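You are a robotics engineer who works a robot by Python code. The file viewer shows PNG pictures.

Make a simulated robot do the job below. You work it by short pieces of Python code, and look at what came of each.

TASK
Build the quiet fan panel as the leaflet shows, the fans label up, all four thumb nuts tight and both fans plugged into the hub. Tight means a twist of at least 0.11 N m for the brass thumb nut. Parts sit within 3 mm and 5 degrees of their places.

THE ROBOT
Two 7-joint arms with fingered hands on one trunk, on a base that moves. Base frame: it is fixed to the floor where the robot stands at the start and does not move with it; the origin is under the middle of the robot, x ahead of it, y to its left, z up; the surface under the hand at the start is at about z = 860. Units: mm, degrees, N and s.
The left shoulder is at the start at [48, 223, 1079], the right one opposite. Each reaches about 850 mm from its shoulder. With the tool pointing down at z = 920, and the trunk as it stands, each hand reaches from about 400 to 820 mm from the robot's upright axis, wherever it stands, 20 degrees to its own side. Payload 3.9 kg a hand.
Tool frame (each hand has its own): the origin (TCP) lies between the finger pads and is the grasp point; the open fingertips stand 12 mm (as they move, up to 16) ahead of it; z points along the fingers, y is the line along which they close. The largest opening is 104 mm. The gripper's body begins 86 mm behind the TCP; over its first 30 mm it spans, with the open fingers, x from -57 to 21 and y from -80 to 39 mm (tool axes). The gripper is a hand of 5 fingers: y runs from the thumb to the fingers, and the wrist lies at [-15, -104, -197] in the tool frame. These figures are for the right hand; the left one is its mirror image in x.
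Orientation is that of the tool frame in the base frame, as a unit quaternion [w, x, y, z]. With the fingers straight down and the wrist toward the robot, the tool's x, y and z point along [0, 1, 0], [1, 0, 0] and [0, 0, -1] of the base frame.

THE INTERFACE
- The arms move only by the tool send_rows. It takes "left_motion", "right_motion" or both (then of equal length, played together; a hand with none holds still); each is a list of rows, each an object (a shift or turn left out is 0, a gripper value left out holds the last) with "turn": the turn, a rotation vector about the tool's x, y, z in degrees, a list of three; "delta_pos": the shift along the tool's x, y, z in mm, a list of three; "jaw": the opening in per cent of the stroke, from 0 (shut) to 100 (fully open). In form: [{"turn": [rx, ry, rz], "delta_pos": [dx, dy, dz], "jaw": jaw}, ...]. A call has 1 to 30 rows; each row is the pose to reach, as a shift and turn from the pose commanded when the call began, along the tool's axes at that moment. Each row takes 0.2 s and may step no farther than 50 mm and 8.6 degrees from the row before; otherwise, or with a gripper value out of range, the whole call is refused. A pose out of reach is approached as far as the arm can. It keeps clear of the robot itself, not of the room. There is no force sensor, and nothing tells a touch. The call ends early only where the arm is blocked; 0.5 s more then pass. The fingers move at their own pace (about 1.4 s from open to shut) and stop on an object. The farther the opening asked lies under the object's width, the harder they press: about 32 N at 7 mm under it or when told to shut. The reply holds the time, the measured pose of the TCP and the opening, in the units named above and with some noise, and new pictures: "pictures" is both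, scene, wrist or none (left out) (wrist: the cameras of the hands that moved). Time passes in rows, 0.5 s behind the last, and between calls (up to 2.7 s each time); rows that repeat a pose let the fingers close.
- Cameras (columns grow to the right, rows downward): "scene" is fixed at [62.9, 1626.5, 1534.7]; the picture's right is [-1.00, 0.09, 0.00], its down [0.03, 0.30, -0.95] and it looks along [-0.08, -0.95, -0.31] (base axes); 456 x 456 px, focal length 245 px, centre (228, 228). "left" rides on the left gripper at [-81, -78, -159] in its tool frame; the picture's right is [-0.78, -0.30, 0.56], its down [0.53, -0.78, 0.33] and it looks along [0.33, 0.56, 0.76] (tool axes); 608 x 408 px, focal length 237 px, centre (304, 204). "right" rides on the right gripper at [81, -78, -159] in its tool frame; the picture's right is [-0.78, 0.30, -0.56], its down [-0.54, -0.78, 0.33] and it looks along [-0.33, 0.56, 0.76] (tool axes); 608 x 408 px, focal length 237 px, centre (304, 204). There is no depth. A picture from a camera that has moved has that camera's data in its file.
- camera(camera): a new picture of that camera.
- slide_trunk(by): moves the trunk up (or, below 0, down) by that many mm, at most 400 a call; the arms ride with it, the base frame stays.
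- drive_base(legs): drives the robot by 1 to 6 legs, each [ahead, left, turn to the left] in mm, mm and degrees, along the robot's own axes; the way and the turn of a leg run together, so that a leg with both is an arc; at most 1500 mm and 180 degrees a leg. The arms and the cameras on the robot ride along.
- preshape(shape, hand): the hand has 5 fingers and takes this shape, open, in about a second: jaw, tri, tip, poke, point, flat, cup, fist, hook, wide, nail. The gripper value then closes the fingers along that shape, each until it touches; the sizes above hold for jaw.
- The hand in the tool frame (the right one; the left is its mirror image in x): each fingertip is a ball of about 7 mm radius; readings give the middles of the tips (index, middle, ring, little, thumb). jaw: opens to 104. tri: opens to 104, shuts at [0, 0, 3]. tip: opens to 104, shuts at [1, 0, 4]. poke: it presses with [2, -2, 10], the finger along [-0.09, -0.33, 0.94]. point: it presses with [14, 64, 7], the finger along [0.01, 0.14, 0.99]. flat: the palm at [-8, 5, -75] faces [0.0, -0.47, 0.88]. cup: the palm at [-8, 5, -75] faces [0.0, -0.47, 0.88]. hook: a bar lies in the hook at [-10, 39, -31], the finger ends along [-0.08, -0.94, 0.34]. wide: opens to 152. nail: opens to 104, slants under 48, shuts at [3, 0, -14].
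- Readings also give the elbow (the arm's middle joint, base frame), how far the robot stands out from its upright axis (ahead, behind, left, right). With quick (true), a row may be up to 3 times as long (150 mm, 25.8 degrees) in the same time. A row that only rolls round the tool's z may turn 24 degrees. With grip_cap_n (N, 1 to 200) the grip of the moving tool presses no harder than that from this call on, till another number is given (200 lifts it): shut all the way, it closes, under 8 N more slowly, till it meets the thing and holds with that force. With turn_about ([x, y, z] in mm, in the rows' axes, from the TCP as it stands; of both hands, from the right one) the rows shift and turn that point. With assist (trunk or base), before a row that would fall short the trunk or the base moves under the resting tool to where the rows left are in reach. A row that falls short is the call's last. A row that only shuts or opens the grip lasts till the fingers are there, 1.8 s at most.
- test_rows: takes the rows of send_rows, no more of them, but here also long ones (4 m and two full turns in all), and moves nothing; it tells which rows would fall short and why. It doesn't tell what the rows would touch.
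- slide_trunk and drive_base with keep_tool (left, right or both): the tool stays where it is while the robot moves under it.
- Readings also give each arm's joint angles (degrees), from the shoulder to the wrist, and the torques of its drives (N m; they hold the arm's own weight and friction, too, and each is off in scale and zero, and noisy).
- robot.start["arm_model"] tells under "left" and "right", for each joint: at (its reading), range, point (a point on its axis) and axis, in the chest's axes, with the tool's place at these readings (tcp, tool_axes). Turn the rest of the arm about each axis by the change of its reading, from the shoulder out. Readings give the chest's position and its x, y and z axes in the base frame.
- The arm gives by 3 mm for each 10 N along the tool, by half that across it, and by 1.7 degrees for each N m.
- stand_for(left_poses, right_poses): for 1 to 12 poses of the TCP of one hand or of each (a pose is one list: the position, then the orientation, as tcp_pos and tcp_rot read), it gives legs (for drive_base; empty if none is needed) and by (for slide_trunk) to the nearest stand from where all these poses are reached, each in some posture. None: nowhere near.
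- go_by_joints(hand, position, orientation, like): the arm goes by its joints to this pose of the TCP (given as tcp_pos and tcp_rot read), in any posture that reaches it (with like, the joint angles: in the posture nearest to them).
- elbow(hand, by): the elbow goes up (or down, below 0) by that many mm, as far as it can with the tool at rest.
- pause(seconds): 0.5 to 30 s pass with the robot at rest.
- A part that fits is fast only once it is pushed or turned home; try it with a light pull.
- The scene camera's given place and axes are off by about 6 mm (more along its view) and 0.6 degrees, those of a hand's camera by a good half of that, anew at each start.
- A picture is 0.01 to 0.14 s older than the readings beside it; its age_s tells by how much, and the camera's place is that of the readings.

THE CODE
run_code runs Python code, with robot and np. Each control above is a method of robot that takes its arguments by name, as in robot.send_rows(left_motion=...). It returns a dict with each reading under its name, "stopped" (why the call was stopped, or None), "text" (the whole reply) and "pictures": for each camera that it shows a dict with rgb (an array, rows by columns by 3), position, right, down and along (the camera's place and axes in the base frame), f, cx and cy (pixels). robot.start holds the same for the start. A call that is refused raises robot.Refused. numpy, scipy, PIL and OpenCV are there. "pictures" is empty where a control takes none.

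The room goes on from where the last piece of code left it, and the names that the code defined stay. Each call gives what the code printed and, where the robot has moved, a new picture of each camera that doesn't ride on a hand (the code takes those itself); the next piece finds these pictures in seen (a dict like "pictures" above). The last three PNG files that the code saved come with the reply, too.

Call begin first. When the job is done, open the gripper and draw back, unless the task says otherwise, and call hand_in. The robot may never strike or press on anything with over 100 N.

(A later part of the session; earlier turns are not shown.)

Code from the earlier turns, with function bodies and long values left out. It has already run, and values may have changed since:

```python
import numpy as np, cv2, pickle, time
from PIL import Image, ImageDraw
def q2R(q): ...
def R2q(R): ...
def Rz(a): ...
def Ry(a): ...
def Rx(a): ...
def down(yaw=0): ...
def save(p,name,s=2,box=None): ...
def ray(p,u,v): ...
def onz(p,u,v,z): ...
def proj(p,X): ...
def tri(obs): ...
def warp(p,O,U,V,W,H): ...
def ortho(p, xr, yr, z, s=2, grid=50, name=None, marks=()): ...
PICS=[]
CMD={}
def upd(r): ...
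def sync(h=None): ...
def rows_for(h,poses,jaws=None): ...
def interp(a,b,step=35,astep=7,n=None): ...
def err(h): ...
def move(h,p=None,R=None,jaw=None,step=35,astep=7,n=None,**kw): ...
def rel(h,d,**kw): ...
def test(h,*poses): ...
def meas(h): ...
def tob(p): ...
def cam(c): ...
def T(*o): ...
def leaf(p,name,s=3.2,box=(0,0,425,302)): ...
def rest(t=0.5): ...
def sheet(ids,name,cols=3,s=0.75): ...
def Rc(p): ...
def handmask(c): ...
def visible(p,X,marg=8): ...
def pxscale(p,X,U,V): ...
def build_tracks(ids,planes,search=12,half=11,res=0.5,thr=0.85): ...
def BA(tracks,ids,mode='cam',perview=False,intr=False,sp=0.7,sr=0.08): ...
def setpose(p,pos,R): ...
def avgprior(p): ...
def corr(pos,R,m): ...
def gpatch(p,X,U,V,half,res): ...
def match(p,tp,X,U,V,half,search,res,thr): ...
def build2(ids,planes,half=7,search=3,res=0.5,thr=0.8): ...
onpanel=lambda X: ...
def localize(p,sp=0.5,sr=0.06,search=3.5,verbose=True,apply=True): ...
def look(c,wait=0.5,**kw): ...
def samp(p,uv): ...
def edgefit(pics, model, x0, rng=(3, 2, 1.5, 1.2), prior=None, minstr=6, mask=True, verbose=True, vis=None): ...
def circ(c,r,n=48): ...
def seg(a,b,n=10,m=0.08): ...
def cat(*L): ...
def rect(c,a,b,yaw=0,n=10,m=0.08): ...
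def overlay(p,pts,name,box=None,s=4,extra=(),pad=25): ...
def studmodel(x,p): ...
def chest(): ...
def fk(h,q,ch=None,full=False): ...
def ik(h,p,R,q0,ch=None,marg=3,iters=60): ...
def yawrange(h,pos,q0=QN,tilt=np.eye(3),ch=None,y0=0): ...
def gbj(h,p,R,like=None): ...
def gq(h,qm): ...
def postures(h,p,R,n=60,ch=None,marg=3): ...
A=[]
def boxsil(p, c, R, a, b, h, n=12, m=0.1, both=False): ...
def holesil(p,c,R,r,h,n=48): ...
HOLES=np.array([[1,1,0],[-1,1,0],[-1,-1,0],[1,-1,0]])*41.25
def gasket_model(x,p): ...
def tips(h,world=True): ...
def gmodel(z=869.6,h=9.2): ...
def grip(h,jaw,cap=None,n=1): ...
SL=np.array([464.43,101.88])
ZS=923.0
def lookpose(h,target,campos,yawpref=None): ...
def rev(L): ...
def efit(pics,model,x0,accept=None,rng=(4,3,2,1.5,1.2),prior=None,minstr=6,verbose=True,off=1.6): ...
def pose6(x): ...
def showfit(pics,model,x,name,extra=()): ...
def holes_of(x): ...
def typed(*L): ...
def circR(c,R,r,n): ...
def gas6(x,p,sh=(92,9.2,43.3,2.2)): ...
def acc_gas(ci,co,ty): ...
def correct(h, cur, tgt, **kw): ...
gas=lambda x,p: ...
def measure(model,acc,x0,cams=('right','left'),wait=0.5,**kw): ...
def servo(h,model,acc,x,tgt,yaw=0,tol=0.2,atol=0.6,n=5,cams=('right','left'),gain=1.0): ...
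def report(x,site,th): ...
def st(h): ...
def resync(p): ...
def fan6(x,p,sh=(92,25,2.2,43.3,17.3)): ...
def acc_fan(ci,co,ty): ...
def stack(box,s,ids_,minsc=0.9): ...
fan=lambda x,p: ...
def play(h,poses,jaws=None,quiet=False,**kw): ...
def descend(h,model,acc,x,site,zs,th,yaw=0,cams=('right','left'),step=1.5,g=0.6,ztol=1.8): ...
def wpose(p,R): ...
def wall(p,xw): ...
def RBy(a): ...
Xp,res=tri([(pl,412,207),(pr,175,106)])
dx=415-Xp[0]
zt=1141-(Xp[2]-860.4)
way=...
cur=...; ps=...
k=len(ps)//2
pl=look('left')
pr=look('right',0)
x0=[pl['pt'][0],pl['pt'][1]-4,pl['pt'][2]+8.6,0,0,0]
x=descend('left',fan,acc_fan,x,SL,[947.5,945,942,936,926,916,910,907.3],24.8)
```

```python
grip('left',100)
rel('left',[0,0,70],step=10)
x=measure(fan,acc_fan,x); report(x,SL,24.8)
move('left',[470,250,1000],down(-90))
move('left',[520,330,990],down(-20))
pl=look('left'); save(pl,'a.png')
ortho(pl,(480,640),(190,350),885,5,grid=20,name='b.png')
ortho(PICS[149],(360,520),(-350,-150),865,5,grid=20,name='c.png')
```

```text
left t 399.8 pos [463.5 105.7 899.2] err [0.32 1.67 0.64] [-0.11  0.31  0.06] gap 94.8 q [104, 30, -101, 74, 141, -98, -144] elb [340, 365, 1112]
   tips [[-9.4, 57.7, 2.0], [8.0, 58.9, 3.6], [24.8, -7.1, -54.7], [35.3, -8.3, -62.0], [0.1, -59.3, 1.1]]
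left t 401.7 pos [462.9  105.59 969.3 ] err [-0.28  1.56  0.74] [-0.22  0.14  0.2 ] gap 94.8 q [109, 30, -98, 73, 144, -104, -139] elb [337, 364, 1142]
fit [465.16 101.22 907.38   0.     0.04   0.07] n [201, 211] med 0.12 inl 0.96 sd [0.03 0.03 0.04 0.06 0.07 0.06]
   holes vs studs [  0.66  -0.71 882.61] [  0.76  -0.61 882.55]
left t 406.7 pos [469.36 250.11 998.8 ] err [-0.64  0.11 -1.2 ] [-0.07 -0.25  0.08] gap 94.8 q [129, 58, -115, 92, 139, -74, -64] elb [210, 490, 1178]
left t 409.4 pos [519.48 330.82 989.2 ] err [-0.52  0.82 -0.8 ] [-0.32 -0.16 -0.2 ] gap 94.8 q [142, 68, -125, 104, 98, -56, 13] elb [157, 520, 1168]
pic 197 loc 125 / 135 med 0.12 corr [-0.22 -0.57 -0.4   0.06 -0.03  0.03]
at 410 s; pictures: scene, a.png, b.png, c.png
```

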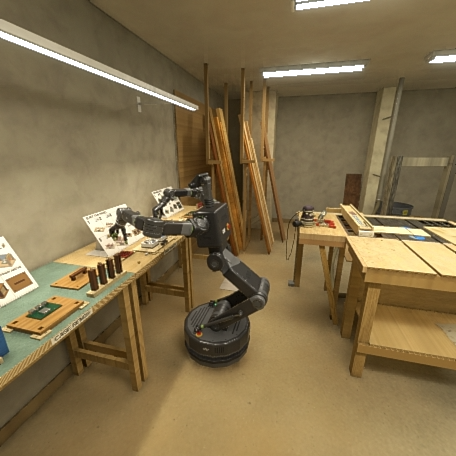

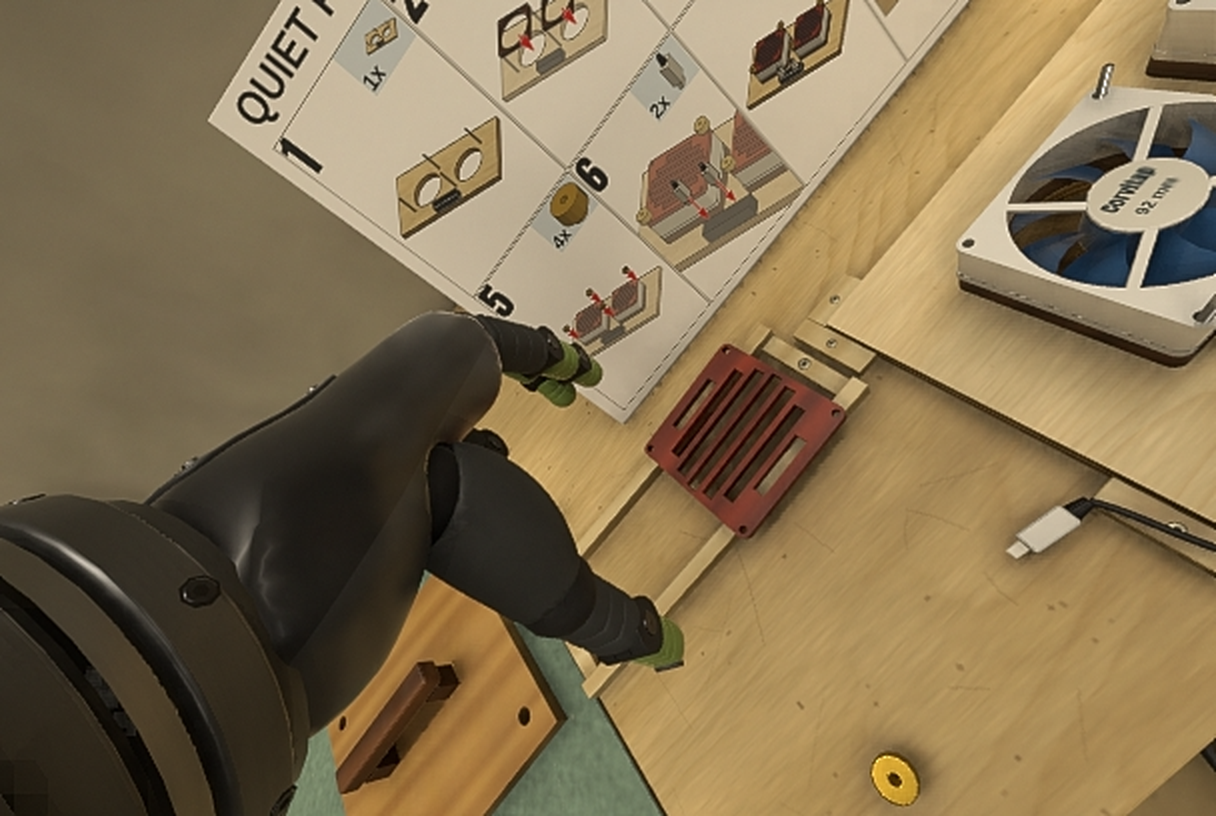

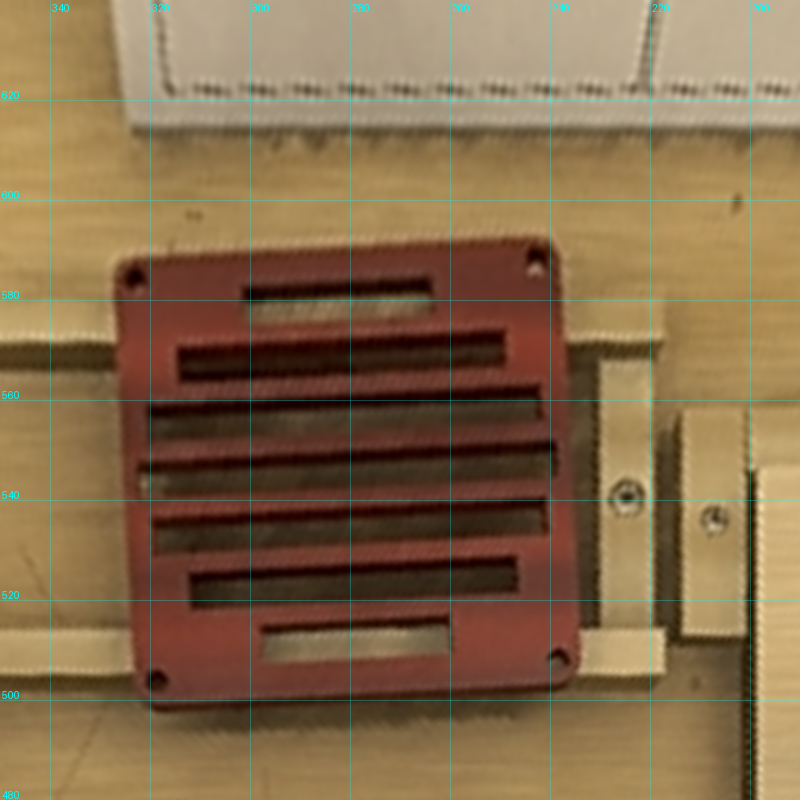

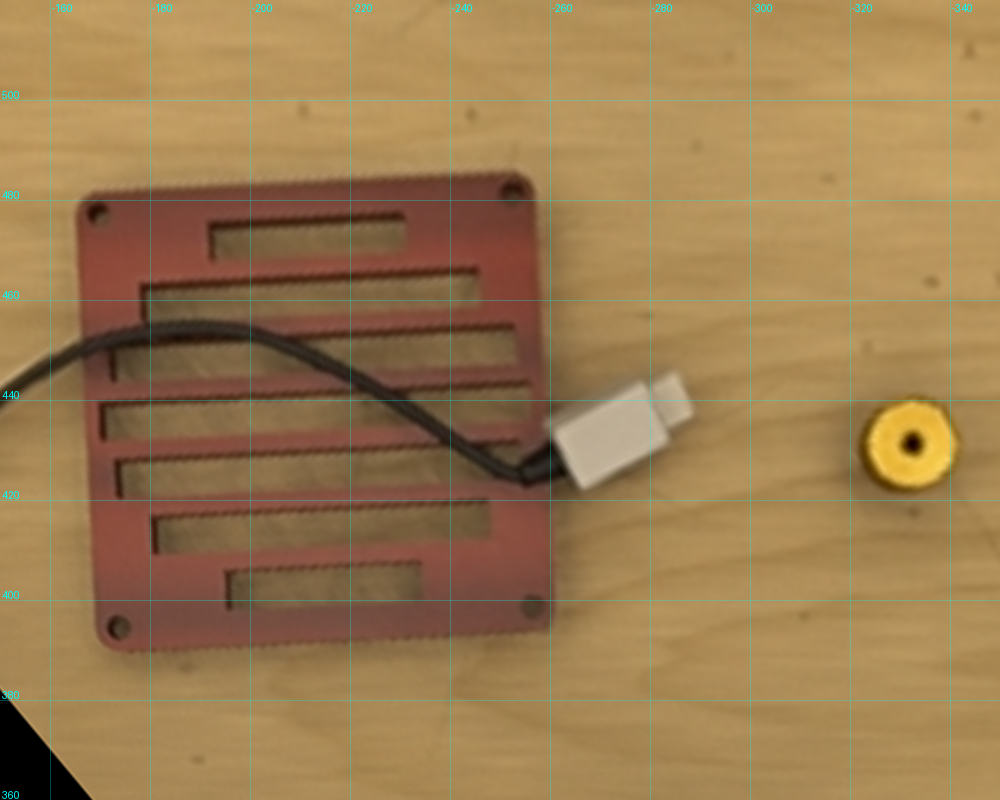

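```python
def gr6(x,p,sh=(92,4,2.2,11,8)):
    c,R=pose6(x)
    if len(x)>6: sh=x[6:]
    L=[(boxsil(p,c,R,sh[0],sh[0],sh[1],n=20),0)]
    cam_=R.T@(p['position']-c)
    for k,ln in zip(range(-3,4),[39,68,80,86,80,68,39]):
        for sg in(-1,1):
            xx=k*sh[3]+sg*sh[4]/2
            # wall at xx faces -sg; seen from the camera if the camera is on that side
            seen_=(cam_[0]-xx)*(-sg)>0
            if seen_: continue
            L.append((seg(c+R@[xx,sg*ln/2,0],c+R@[xx,-sg*ln/2,0],8,0.1),2))
    L+=[(rev(circR(c+R@h,R,sh[2],12)),1) for h in HOLES]
    return typed(*L)
def isred(c): return c[...,0]>c[...,1]*1.33
def acc_gr(ci,co,ty):
    return isred(ci)&np.where(ty==1,co[...,0]<ci[...,0]-15,np.where(ty==0,~isred(co),(~isred(co))|(co[...,0]<ci[...,0]-40)))
GL=efit([pl,PICS[3],PICS[4],PICS[5],PICS[40],PICS[41],PICS[153]],gr6,[553,279,877,0,0,2.7,92,4,2.2,11,8],acc_gr,rng=(6,4,3,2,1.5,1.2,1),prior=[20,20,20,1,1,9,1,3,1,1,1])
showfit([pl,PICS[3]],gr6,GL,'a.png')
GR=efit([PICS[34],PICS[29],PICS[149],PICS[116],PICS[120]],gr6,[438,-213,864.4,0,0,2.7,92,4,2.2,11,8],acc_gr,rng=(3,2,1.5,1.2,1),prior=[20,20,20,1,1,9,1,3,1,1,1])
showfit([PICS[34],PICS[116]],gr6,GR,'b.png')
```

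```text
Traceback (most recent call last):
  File "code71", line 19, in <module>
    GL=efit([pl,PICS[3],PICS[4],PICS[5],PICS[40],PICS[41],PICS[153]],gr6,[553,279,877,0,0,2.7,92,4,2.2,11,8],acc_gr,rng=(6,4,3,2,1.5,1.2,1),prior=[20,20,20,1,1,9,1,3,1,1,1])
  File "code29", line 24, in efit
    sol=least_squares(f,x,loss='cauchy',f_scale=max(0.25,rg/5),diff_step=None,x_scale=1.0); x=sol.x
  File "code29", line 21, in f
    r=[(((proj(p,model(x,p)[0])-q)*nn).sum(1))[ok] for p,ok,q,nn in O]
          ~~~~~~~~~~~~~~~~~~~~~^~
ValueError: operands could not be broadcast together with shapes (200,2) (184,2)
at 410 s; pictures: none, as the robot has not moved
```

```python
def gr6(x,p,sh=(92,4,2.2,11,8)):
    c,R=pose6(x)
    if len(x)>6: sh=x[6:]
    L=[(boxsil(p,c,R,sh[0],sh[0],sh[1],n=20),0)]
    cam_=R.T@(p['position']-c)
    for k,ln in zip(range(-3,4),[39,68,80,86,80,68,39]):
        for sg in(-1,1):
            xx=k*sh[3]+sg*sh[4]/2
            seen_=(cam_[0]-xx)*(-sg)>0
            L.append((seg(c+R@[xx,sg*ln/2,0],c+R@[xx,-sg*ln/2,0],8,0.1),3 if seen_ else 2))
    L+=[(rev(circR(c+R@h,R,sh[2],12)),1) for h in HOLES]
    return typed(*L)
def acc_gr(ci,co,ty):
    return (ty!=3)&isred(ci)&np.where(ty==1,co[...,0]<ci[...,0]-15,np.where(ty==0,~isred(co),(~isred(co))|(co[...,0]<ci[...,0]-40)))
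GL=efit([pl,PICS[3],PICS[4],PICS[5],PICS[40],PICS[41],PICS[153]],gr6,[550,279,879,0,0,2.7,92,4,2.2,11,8],acc_gr,rng=(6,4,3,2,1.5,1.2,1),prior=[20,20,20,1,1,9,1,3,1,1,1])
showfit([pl,PICS[3]],gr6,GL,'a.png')
GR=efit([PICS[34],PICS[29],PICS[149],PICS[116],PICS[120]],gr6,[438,-213,864.4,0,0,2.7,92,4,2.2,11,8],acc_gr,rng=(3,2,1.5,1.2,1),prior=[20,20,20,1,1,9,1,3,1,1,1])
showfit([PICS[34],PICS[116]],gr6,GR,'b.png')
```

```text
fit [549.4  280.58 878.61  -0.17   0.1    3.    91.79   6.01   2.13  11.61   7.93] n [164, 165, 163, 113, 128, 116, 157] med 0.13 inl 0.94 sd [0.03 0.03 0.09 0.12 0.1  0.04 0.06 0.19 0.03 0.02 0.08]
fit [ 437.55 -213.22  866.25   -0.1     0.07    2.81   91.82    5.44    2.28   11.58    7.95] n [170, 160, 173, 167, 153] med 0.12 inl 0.98 sd [0.02 0.02 0.06 0.06 0.07 0.03 0.05 0.14 0.03 0.01 0.05]
at 410 s; pictures: a.png, b.png
```

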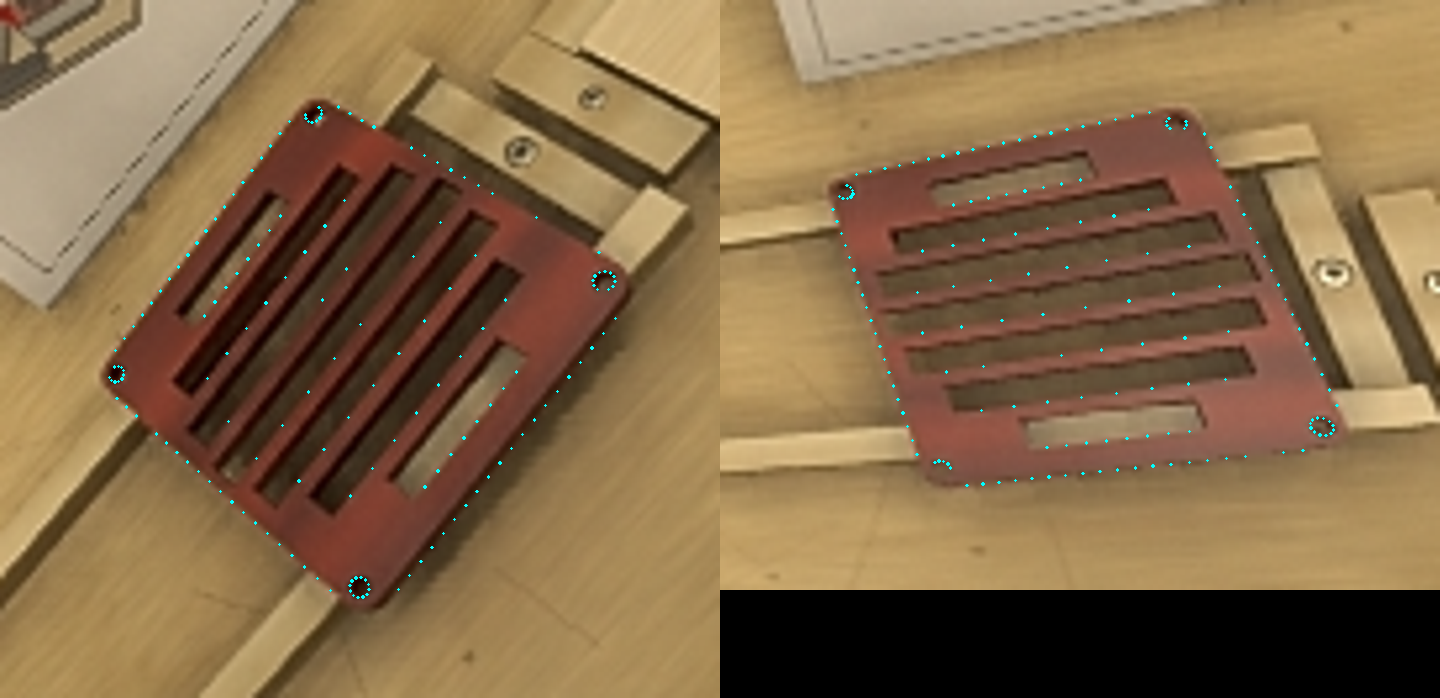

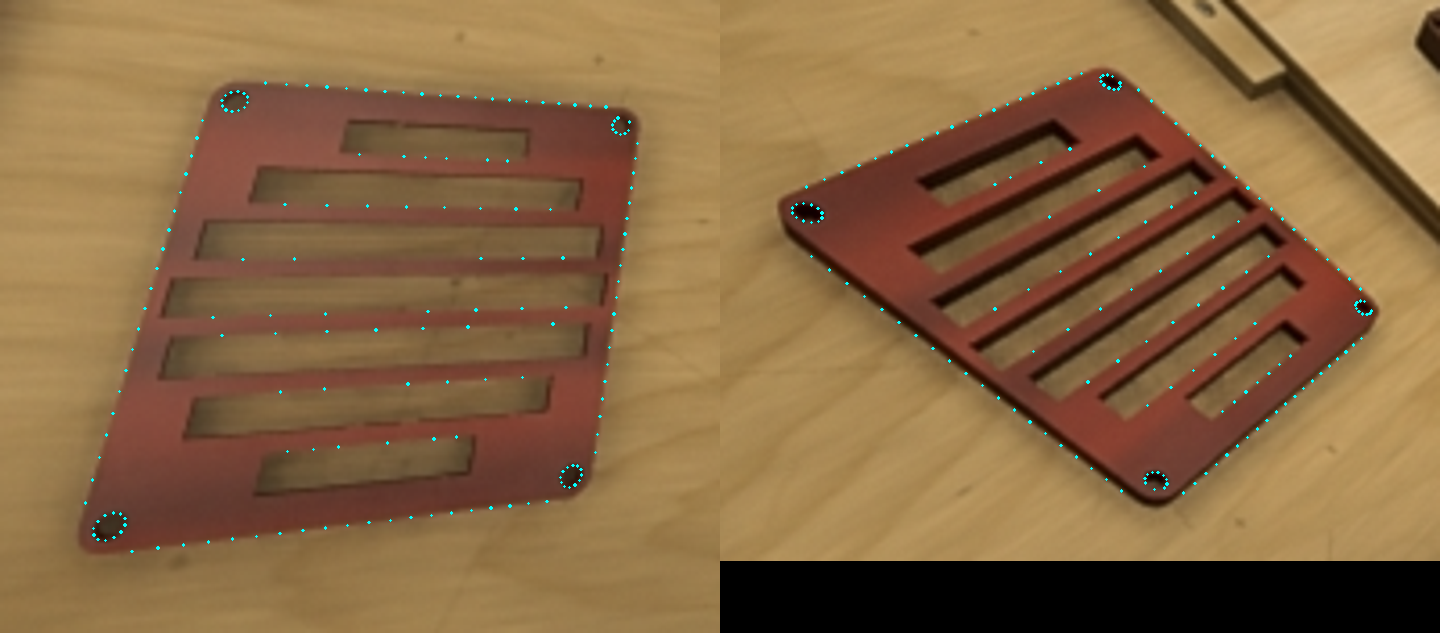

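```python
gr=lambda x,p: gr6(x,p,(91.8,5.8,2.2,11.6,7.95))
move('left',[548,280.6,940],down(3),jaw=100)
p=look('left'); resync(p)
move('left',[549.4,280.6,903],down(3),step=10)
p=look('left'); resync(p); x=efit([p],gr,GL[:6],acc_gr,prior=[5,5,.2,.1,.1,5]); print(p['pt'],tips('left',False))
move('left',[x[0]+0.5,x[1],879.8],down(x[5]),step=5)
grip('left',0,12); rest()
rel('left',[-2,0,20],step=5)
p=look('left'); x=efit([p],gr,x+[-2,0,20,0,0,0],acc_gr); print(p['pt']); showfit([p],gr,x,'a.png')
```

```text
left t 413.2 pos [549.27 281.43 939.8 ] err [ 1.27  0.83 -0.2 ] [-0.13 -0.19  0.01] gap 94.8 q [131, 57, -124, 108, 74, -57, 59] elb [216, 487, 1183]
pic 198 loc 76 / 92 med 0.13 corr [ 0.45 -0.7   0.23  0.04  0.   -0.  ]
left t 415.2 pos [547.82 282.5  904.4 ] err [-1.58  1.9   1.4 ] [ 0.25 -0.03 -0.15] gap 94.8 q [123, 58, -121, 108, 67, -56, 62] elb [220, 492, 1163]
pic 199 loc 54 / 69 med 0.16 corr [ 0.49 -0.59  0.27  0.03  0.03  0.01]
fit [549.38 280.51 878.68  -0.12   0.17   2.96] n [120] med 0.09 inl 0.96 sd [0.08 0.07 0.2  0.11 0.13 0.06]
[547.89 281.26 903.87] [[ -9.4  57.7   2. ]
 [  8.   58.9   3.6]
 [ 24.8  -7.1 -54.7]
 [ 35.3  -8.3 -62. ]
 [  0.1 -59.3   1.1]]
left t 417.6 pos [550.51 281.25 880.1 ] err [0.63 0.74 0.3 ] [0.13 0.19 0.36] gap 94.8 q [119, 57, -121, 108, 64, -55, 65] elb [229, 487, 1152]
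left t 418.7 pos [550.22 281.46 879.9 ] err [0.34 0.95 0.1 ] [0.13 0.19 0.36] gap 84.7 q [119, 58, -121, 108, 64, -55, 65] elb [229, 487, 1152]
   tips [[-8.9, 52.1, 4.2], [9.1, 52.9, 4.8], [25.8, -6.6, -57.8], [35.9, -7.6, -64.4], [-0.5, -50.4, 2.7]]
left t 420.6 pos [546.96 280.17 898.7 ] err [-0.92 -0.34 -1.1 ] [0.13 0.19 0.36] gap 84.4 q [121, 58, -120, 108, 66, -57, 63] elb [224, 490, 1159]
pic 200 loc 53 / 62 med 0.14 corr [-0.2  -0.76 -0.08  0.04 -0.02  0.01]
fit [548.61 281.1  898.33  -1.79  -0.09   2.51] n [101] med 0.09 inl 0.96 sd [0.21 0.14 0.47 0.16 0.31 0.09]
[548.12 280.26 898.69]
at 421 s; pictures: scene, a.png
```

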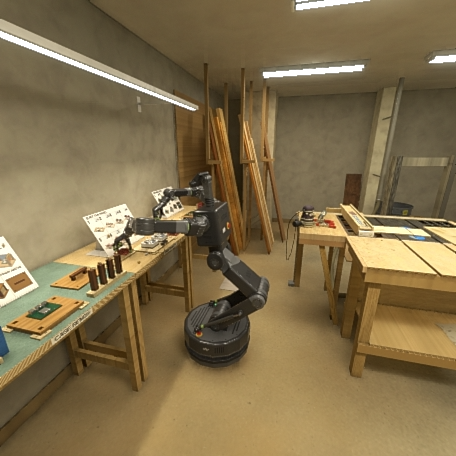

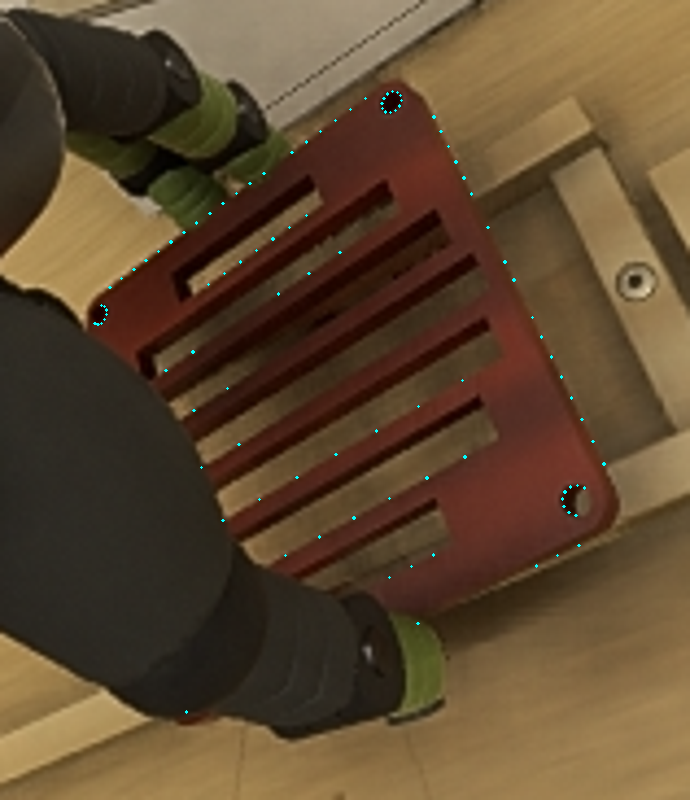

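```python
move('left',[530,270,955],step=12)
move('left',[*SL,948],down(0.4),step=15)
pl=look('left'); resync(pl)
x=measure(gr,acc_gr,[*pl['pt'][:2],pl['pt'][2]-0.4,-1.8,0,0],rng=(4,3,2,1.5,1.2,1))
correct('left',pose6(x),(np.array([*SL,ZS+3+5.8]),np.eye(3)),step=4)
x=measure(gr,acc_gr,[*SL,ZS+8.8,0,0,0]); report(x,SL,5.8); showfit(measure.ps,gr,x,'a.png')
FLx=efit(measure.ps,lambda x,p:typed((boxsil(p,np.array([x[0],x[1],882.3]),Rz(x[2]),92,92,10,n=20),0)),[*SL,0],acc_gas,rng=(1.5,1))
```

```text
left t 423.3 pos [530.2  269.49 954.1 ] err [ 0.2  -0.51 -0.9 ] [0.13 0.19 0.36] gap 84.4 q [130, 58, -119, 112, 73, -63, 62] elb [212, 488, 1179]
left t 426.8 pos [464.49 100.64 945.2 ] err [ 0.06 -1.24 -2.8 ] [0.2  0.28 0.48] gap 84.9 q [128, 36, -113, 123, 71, -72, 92] elb [288, 400, 1220]
pic 201 loc 166 / 177 med 0.1 corr [-0.5  -0.53 -0.27 -0.01 -0.06 -0.03]
fit [465.7  101.18 945.6   -0.91   0.01   0.21] n [135, 119] med 0.16 inl 0.95 sd [0.07 0.09 0.16 0.1  0.13 0.07]
left t 429.0 pos [463.79 100.81 931.6 ] err [-0.41 -0.42 -0.71] [-0.17 -0.35 -0.39] gap 84.9 q [127, 36, -114, 124, 68, -72, 93] elb [293, 397, 1213]
fit [465.34 102.36 931.93  -0.14  -0.13  -0.63] n [123, 118] med 0.14 inl 0.94 sd [0.07 0.08 0.16 0.1  0.13 0.06]
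   holes vs studs [  1.38   0.92 925.94] [  0.47   0.02 926.33]
fit [464.09 101.28  -0.12] n [37, 30] med 0.12 inl 0.93 sd [0.07 0.06 0.11]
at 429 s; pictures: scene, a.png
```

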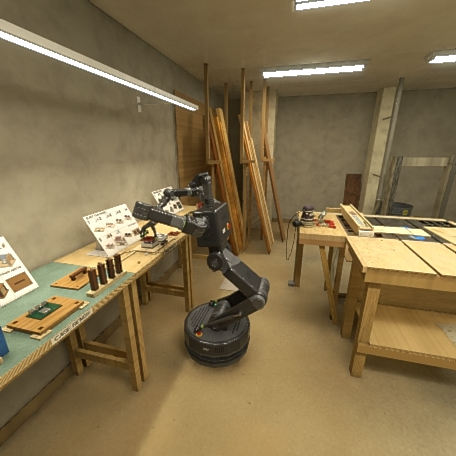

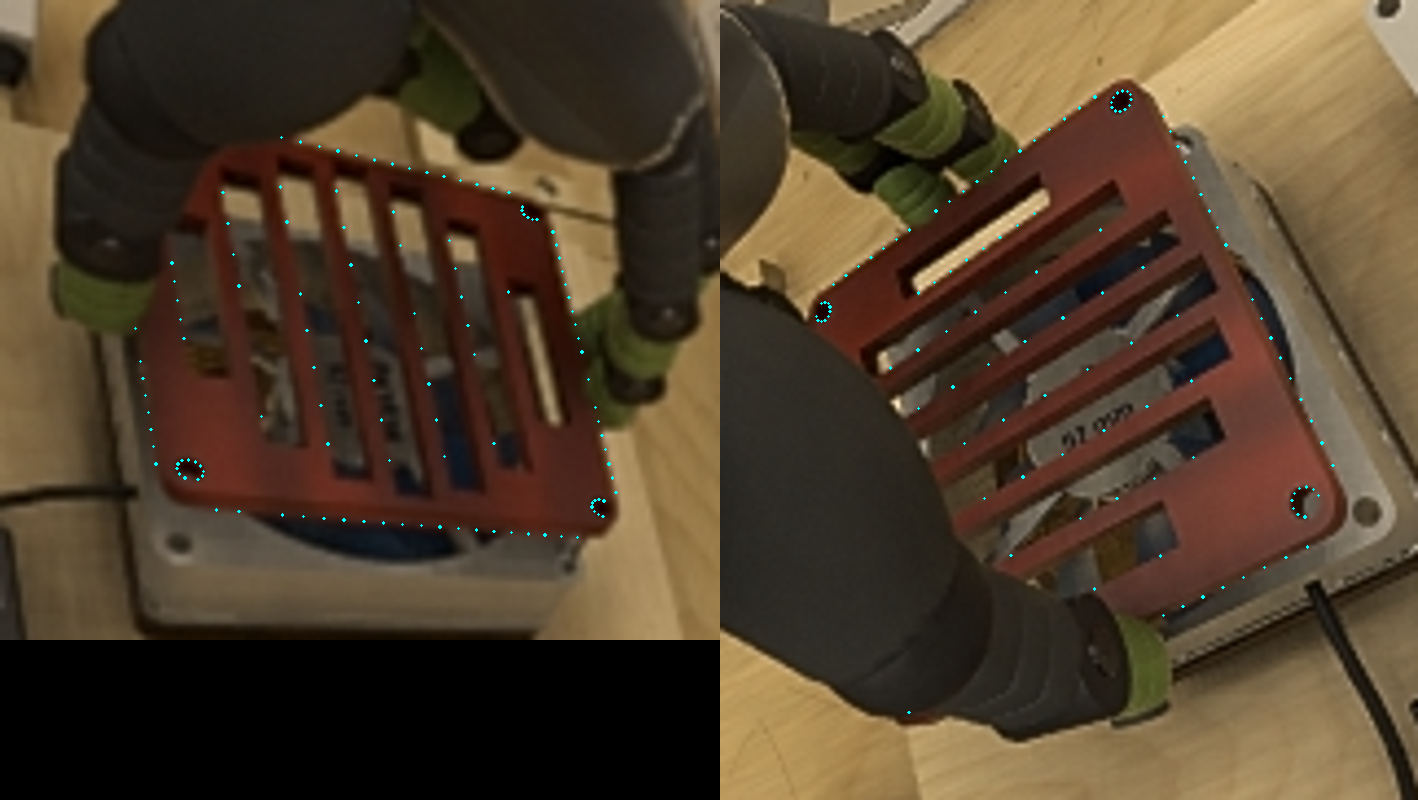

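```python
x=descend('left',gr,acc_gr,x,SL,[930.5,929.5],5.8,g=0.75)
x=descend('left',gr,acc_gr,x,SL,[927,924,920,916,913.6],5.8)
showfit(measure.ps,gr,x,'a.png'); st('left')
```

```text
fit [464.37 101.28 930.67  -0.05  -0.06  -0.09] n [119, 120] med 0.15 inl 0.92 sd [0.08 0.08 0.17 0.11 0.14 0.06]
   holes vs studs [  0.01  -0.53 924.8 ] [ -0.12  -0.67 924.95]
fit [464.71 101.99 928.84   0.39   0.15   0.41] n [125, 126] med 0.14 inl 0.93 sd [0.07 0.08 0.18 0.12 0.15 0.06]
   holes vs studs [ -0.03  -0.15 923.43] [  0.55   0.45 922.65]
fit [464.54 102.47 927.69  -1.06   0.02   0.33] n [123, 120] med 0.15 inl 0.9 sd [0.07 0.08 0.16 0.11 0.13 0.06]
   holes vs studs [ -0.13   0.25 921.15] [  0.34   0.73 922.63]
fit [464.16 101.93 923.58   0.27   0.43  -0.27] n [101, 111] med 0.15 inl 0.9 sd [0.09 0.09 0.19 0.13 0.15 0.06]
   holes vs studs [ -0.12   0.26 918.29] [ -0.51  -0.11 917.28]
fit [464.85 102.12 920.32   2.24  -0.05   0.02] n [116, 109] med 0.14 inl 0.93 sd [0.09 0.08 0.19 0.14 0.16 0.06]
   holes vs studs [  0.4    0.42 916.1 ] [  0.44   0.52 912.94]
stop
left t 436.1 pos [464.74 100.83 920.4 ] err [ 1.24 -0.03 -0.18] [ 0.12 -0.18 -0.08] gap 85.0 q [125, 35, -114, 124, 66, -72, 95] elb [299, 394, 1210]
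at 436 s; pictures: scene, a.png
```

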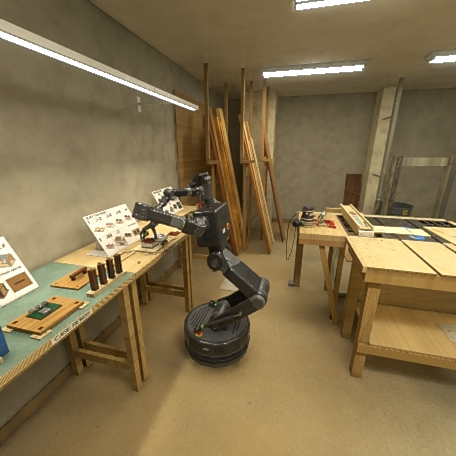

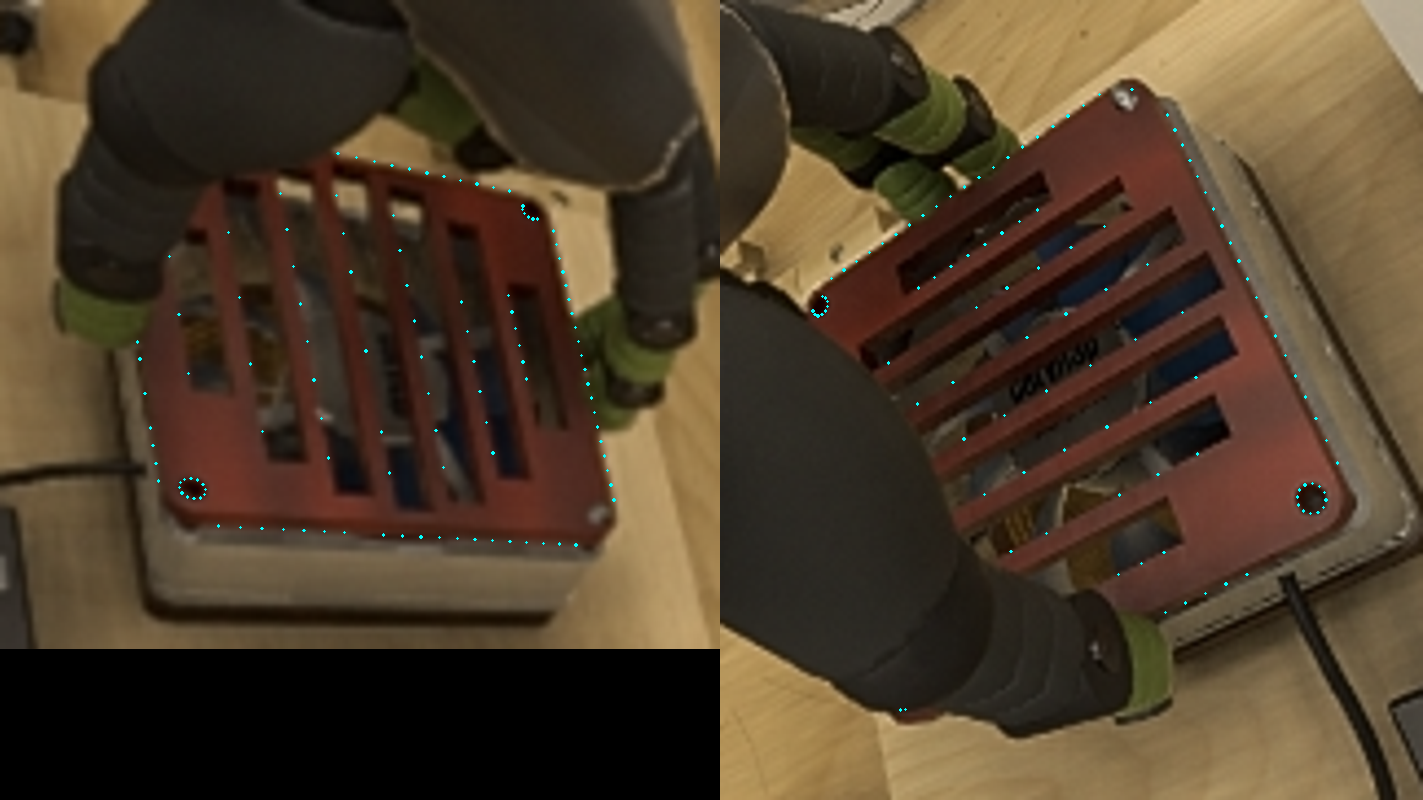

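```python
x=descend('left',gr,acc_gr,x,SL,[917,913.8],5.8)
if abs(x[2]-913.6)<1.6:
    grip('left',100)
    rel('left',[0,0,60],step=10)
    x=measure(gr,acc_gr,[*SL,913.3,0,0,0]); report(x,SL,5.8)
showfit(measure.ps,gr,x,'a.png')
```

```text
fit [464.48 102.45 917.8   -0.69  -0.13   0.03] n [110, 113] med 0.15 inl 0.94 sd [0.07 0.07 0.16 0.13 0.14 0.06]
   holes vs studs [  0.04   0.47 911.41] [  0.08   0.52 912.59]
fit [464.73 101.98 913.81  -0.07  -0.07  -0.04] n [110, 113] med 0.12 inl 0.95 sd [0.07 0.07 0.17 0.12 0.15 0.06]
   holes vs studs [  0.34   0.12 907.9 ] [  0.27   0.06 908.11]
left t 443.9 pos [464.77 101.05 913.3 ] err [1.54 0.67 0.02] [-0.19 -0.27  0.11] gap 94.4 q [124, 36, -115, 125, 64, -72, 96] elb [299, 396, 1204]
   tips [[-8.6, 59.0, 1.8], [7.7, 59.8, 3.1], [24.9, -6.9, -55.6], [35.9, -8.2, -62.1], [-1.5, -59.1, 1.8]]
left t 445.5 pos [463.42 101.52 973.3 ] err [0.2  1.14 0.02] [-0.19 -0.27  0.11] gap 94.4 q [131, 37, -110, 123, 75, -74, 89] elb [281, 401, 1229]
fit [464.59 102.05 913.54  -0.1    0.27  -0.13] n [132, 149] med 0.12 inl 0.97 sd [0.05 0.08 0.15 0.11 0.13 0.07]
   holes vs studs [  0.23   0.25 907.86] [  0.04   0.06 907.61]
at 446 s; pictures: scene, a.png
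```

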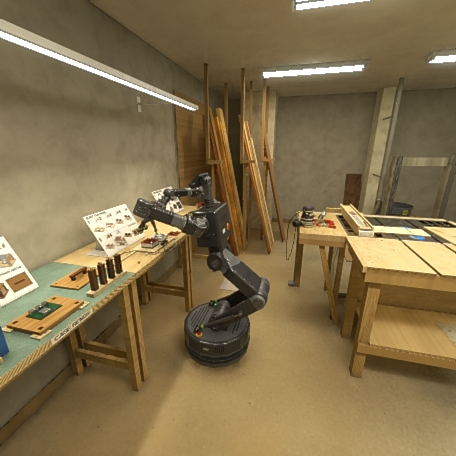

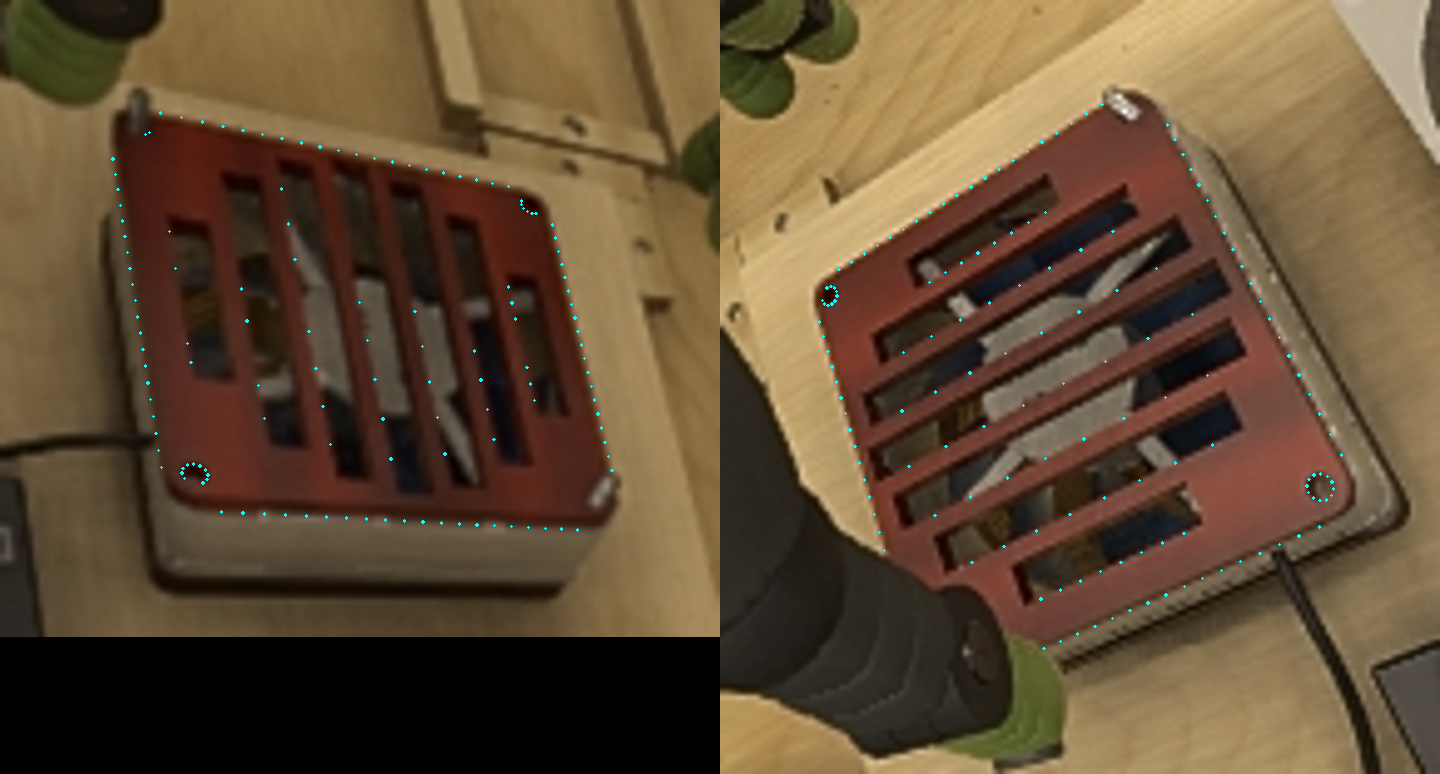

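```python
move('right',[480,-230,1000],down(0))
r=upd(robot.preshape(shape='tip',hand='right'))
grip('right',12,200); rest(); print(tips('right',False))
move('left',[500,30,1000],Rx(-35)@down(-50),jaw=0)
pl=look('left'); pr=look('right',0); resync(pr);resync(pl)
def sideview(p,pr,name,s=5):
    # warp onto the tool's y-z plane of the other hand
    O=pr['pt']+pr['Rt']@[0,80,-120]; a=warp(p,O,pr['Rt']@[0,-1/s,0],pr['Rt']@[0,0,1/s],160*s,150*s)
    im=Image.fromarray(a);d=ImageDraw.Draw(im,'RGBA')
    for y in range(-80,81,20): d.line([((80-y)*s,0),((80-y)*s,150*s)],fill=(0,255,255,90)); d.text(((80-y)*s+2,2),str(y),fill=(0,255,255))
    for z in range(-120,31,20): d.line([(0,(z+120)*s),(160*s,(z+120)*s)],fill=(0,255,255,90)); d.text((2,(z+120)*s),str(z),fill=(0,255,255))
    im.save(name)
sideview(pl,pr,'a.png'); save(pr,'b.png'); save(pl,'c.png')
```

```text
right t 451.0 pos [ 479.72 -229.78  999.6 ] err [-0.28  0.22 -0.4 ] [-0.    0.    0.05] gap 0.0 q [130, 58, -106, 120, 78, -74, 63] elb [204, -493, 1178]
right t 454.2 pos [ 479.72 -229.78  999.6 ] err [-0.28  0.22 -0.4 ] [-0.    0.    0.05] gap 9.6 q [130, 59, -106, 120, 78, -74, 63] elb [204, -493, 1178]
   tips [[1.4, 11.0, 4.8], [-8.4, -3.7, -47.4], [-24.8, -6.7, -55.0], [-35.8, -8.1, -61.5], [-0.4, -12.9, 2.7]]
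[[  1.4  13.9   3.7]
 [ -8.4  -3.7 -47.4]
 [-24.8  -6.7 -55. ]
 [-35.8  -8.1 -61.5]
 [  0.6 -13.6   3. ]]
left t 457.1 pos [ 502.11   30.9  1001.1 ] err [2.11 0.9  1.1 ] [-0.11 -0.02 -0.18] gap 40.3 q [106, 52, -95, 109, 112, -23, 5] elb [265, 465, 1112]
pic 222 loc 46 / 49 med 0.1 corr [ 0.53 -1.07 -0.84 -0.04  0.08 -0.05]
pic 223 loc 57 / 66 med 0.12 corr [ 0.26  0.47 -0.36  0.02 -0.03  0.02]
at 458 s; pictures: scene, a.png, b.png, c.png
```

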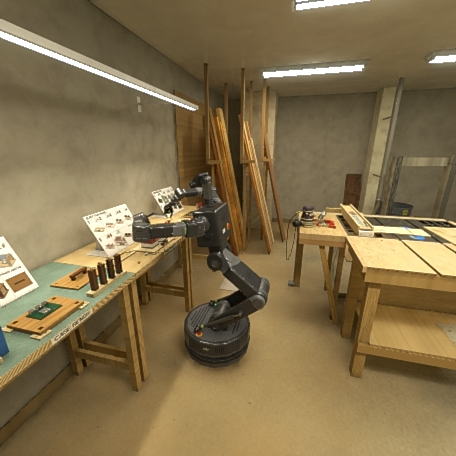

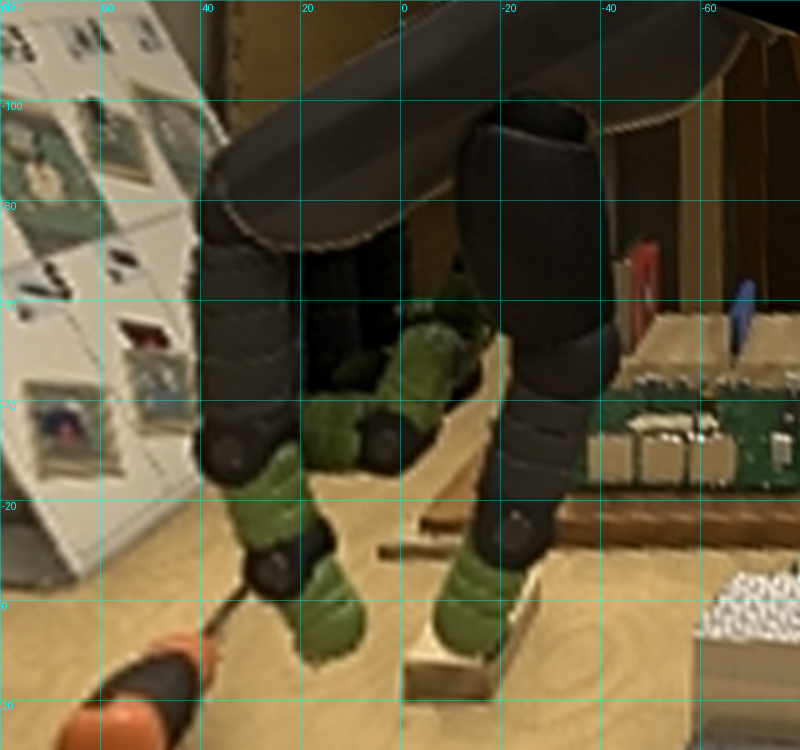

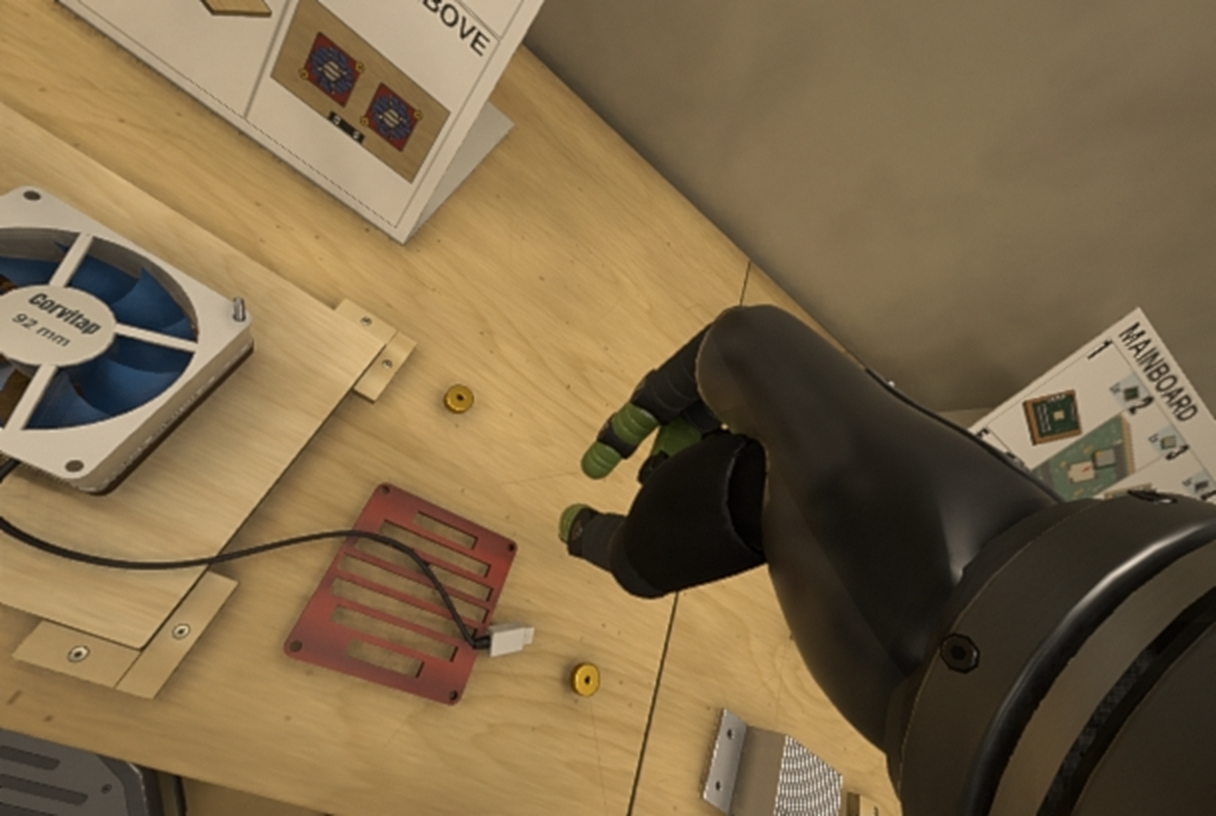

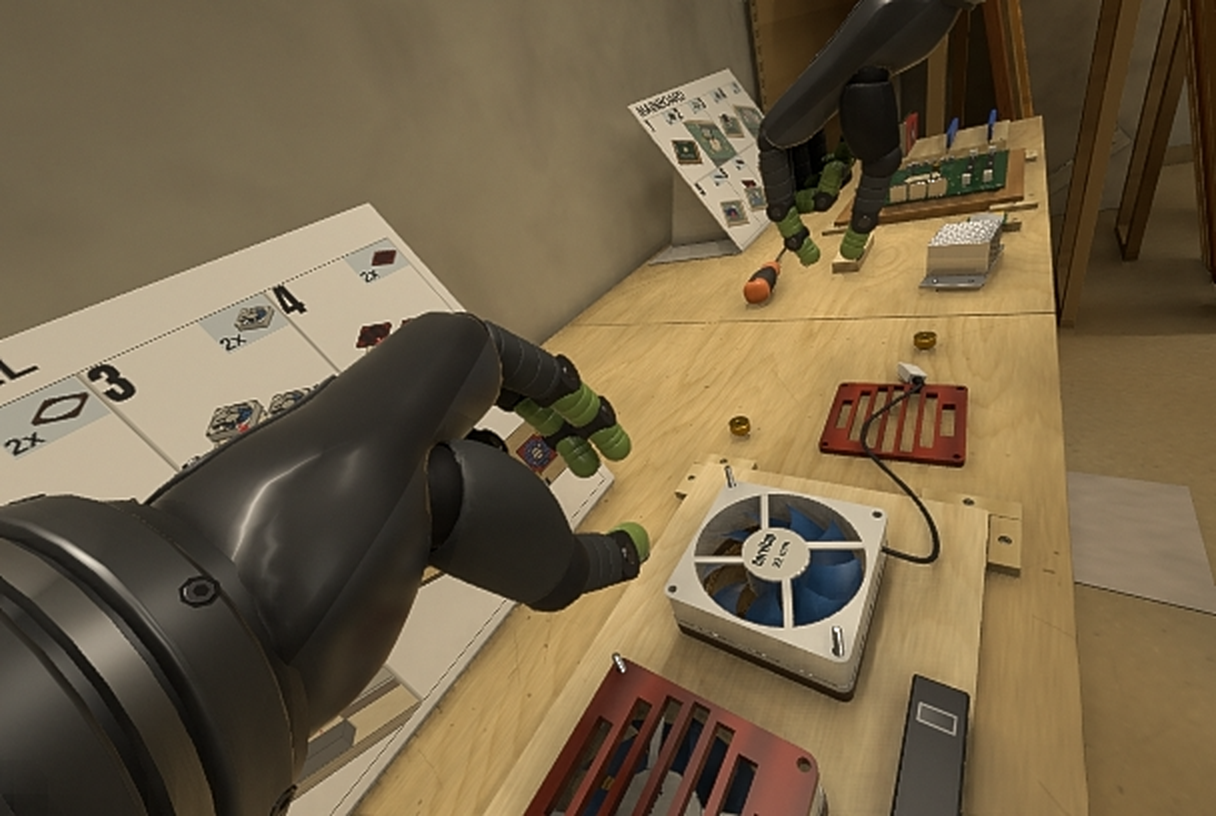

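```python
import itertools
def boxedges(p,c,R,dims,n=6,m=0.15,skip=None):
    # all 12 edges; type 0 = silhouette (material on the left in the picture), 3 = not used
    d=np.array(dims)/2; cam_=R.T@(p['position']-c); L=[]; uc=proj(p,c)
    for ax in range(3):
        a1,a2=[k for k in range(3) if k!=ax]
        for s1,s2 in itertools.product((-1,1),(-1,1)):
            A_=np.zeros(3);A_[a1]=s1*d[a1];A_[a2]=s2*d[a2];B_=A_.copy();A_[ax]=-d[ax];B_[ax]=d[ax]
            v1=s1*cam_[a1]>d[a1];v2=s2*cam_[a2]>d[a2]
            X,Tn=seg(c+R@A_,c+R@B_,n,m); u=proj(p,X[[0,-1]]);t=u[1]-u[0]
            if np.array([-t[1],t[0]])@(u[0]-uc)<0: Tn=-Tn
            ty=0 if v1!=v2 else 3
            if skip and skip(ax,A_,B_): ty=3
            L.append(((X,Tn),ty))
    return L
PS=(20,14,9,8,10,5)
def plug6(x,p,sh=None):
    c,R=pose6(x); sh=x[6:] if len(x)>6 else (sh or PS)
    # plug axes: x to the tip, y across the width, z across the thickness
    return typed(*boxedges(p,c,R,sh[:3]),*boxedges(p,c+R@[sh[0]/2+sh[3]/2,0,0],R,sh[3:],n=4,m=0.2,skip=lambda ax,A_,B_:ax!=0 and A_[0]<0))
def iswhite(c): return (c[...,2]>c[...,0]*0.62)&(c.sum(-1)>230)
def acc_plug(ci,co,ty): return (ty==0)&iswhite(ci)&~iswhite(co)
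pp=[PICS[149],pl,pr,PICS[172]]
PA=efit(pp[:3],plug6,[433,-271.5,865,0,0,-63,*PS],acc_plug,rng=(3,2,1.5,1.2,1),prior=[5,5,2,3,3,9,2,2,2,2,2,2],off=1.3)
showfit(pp[:3],plug6,PA,'a.png')
pp0=[A[0],A[1],A[2],A[3],PICS[34]]
PA0=efit(pp0,plug6,[762,-198,865,0,0,178,*PS],acc_plug,rng=(5,3,2,1.5,1.2,1),prior=[9,9,2,1,1,9,2,2,2,2,2,2],off=1.3)
showfit(pp0[2:4],plug6,PA0,'b.png')
```

```text
fit [ 432.73 -270.99  869.81   17.16    2.12  -62.9    18.63   14.98    2.67    7.91    9.07    7.54] n [40, 41, 37] med 0.13 inl 0.92 sd [0.15 0.31 0.23 1.17 1.4  0.34 0.78 0.15 0.48 0.7  0.19 0.4 ]
fit [ 757.   -195.36  866.67   -5.64    2.73  180.94   23.54   10.33    8.07    3.51    9.34    2.26] n [43, 45, 35, 40, 40] med 0.15 inl 0.89 sd [0.2  0.06 0.22 1.35 1.14 0.3  0.41 0.16 0.55 0.39 0.15 0.48]
at 458 s; pictures: b.png
```

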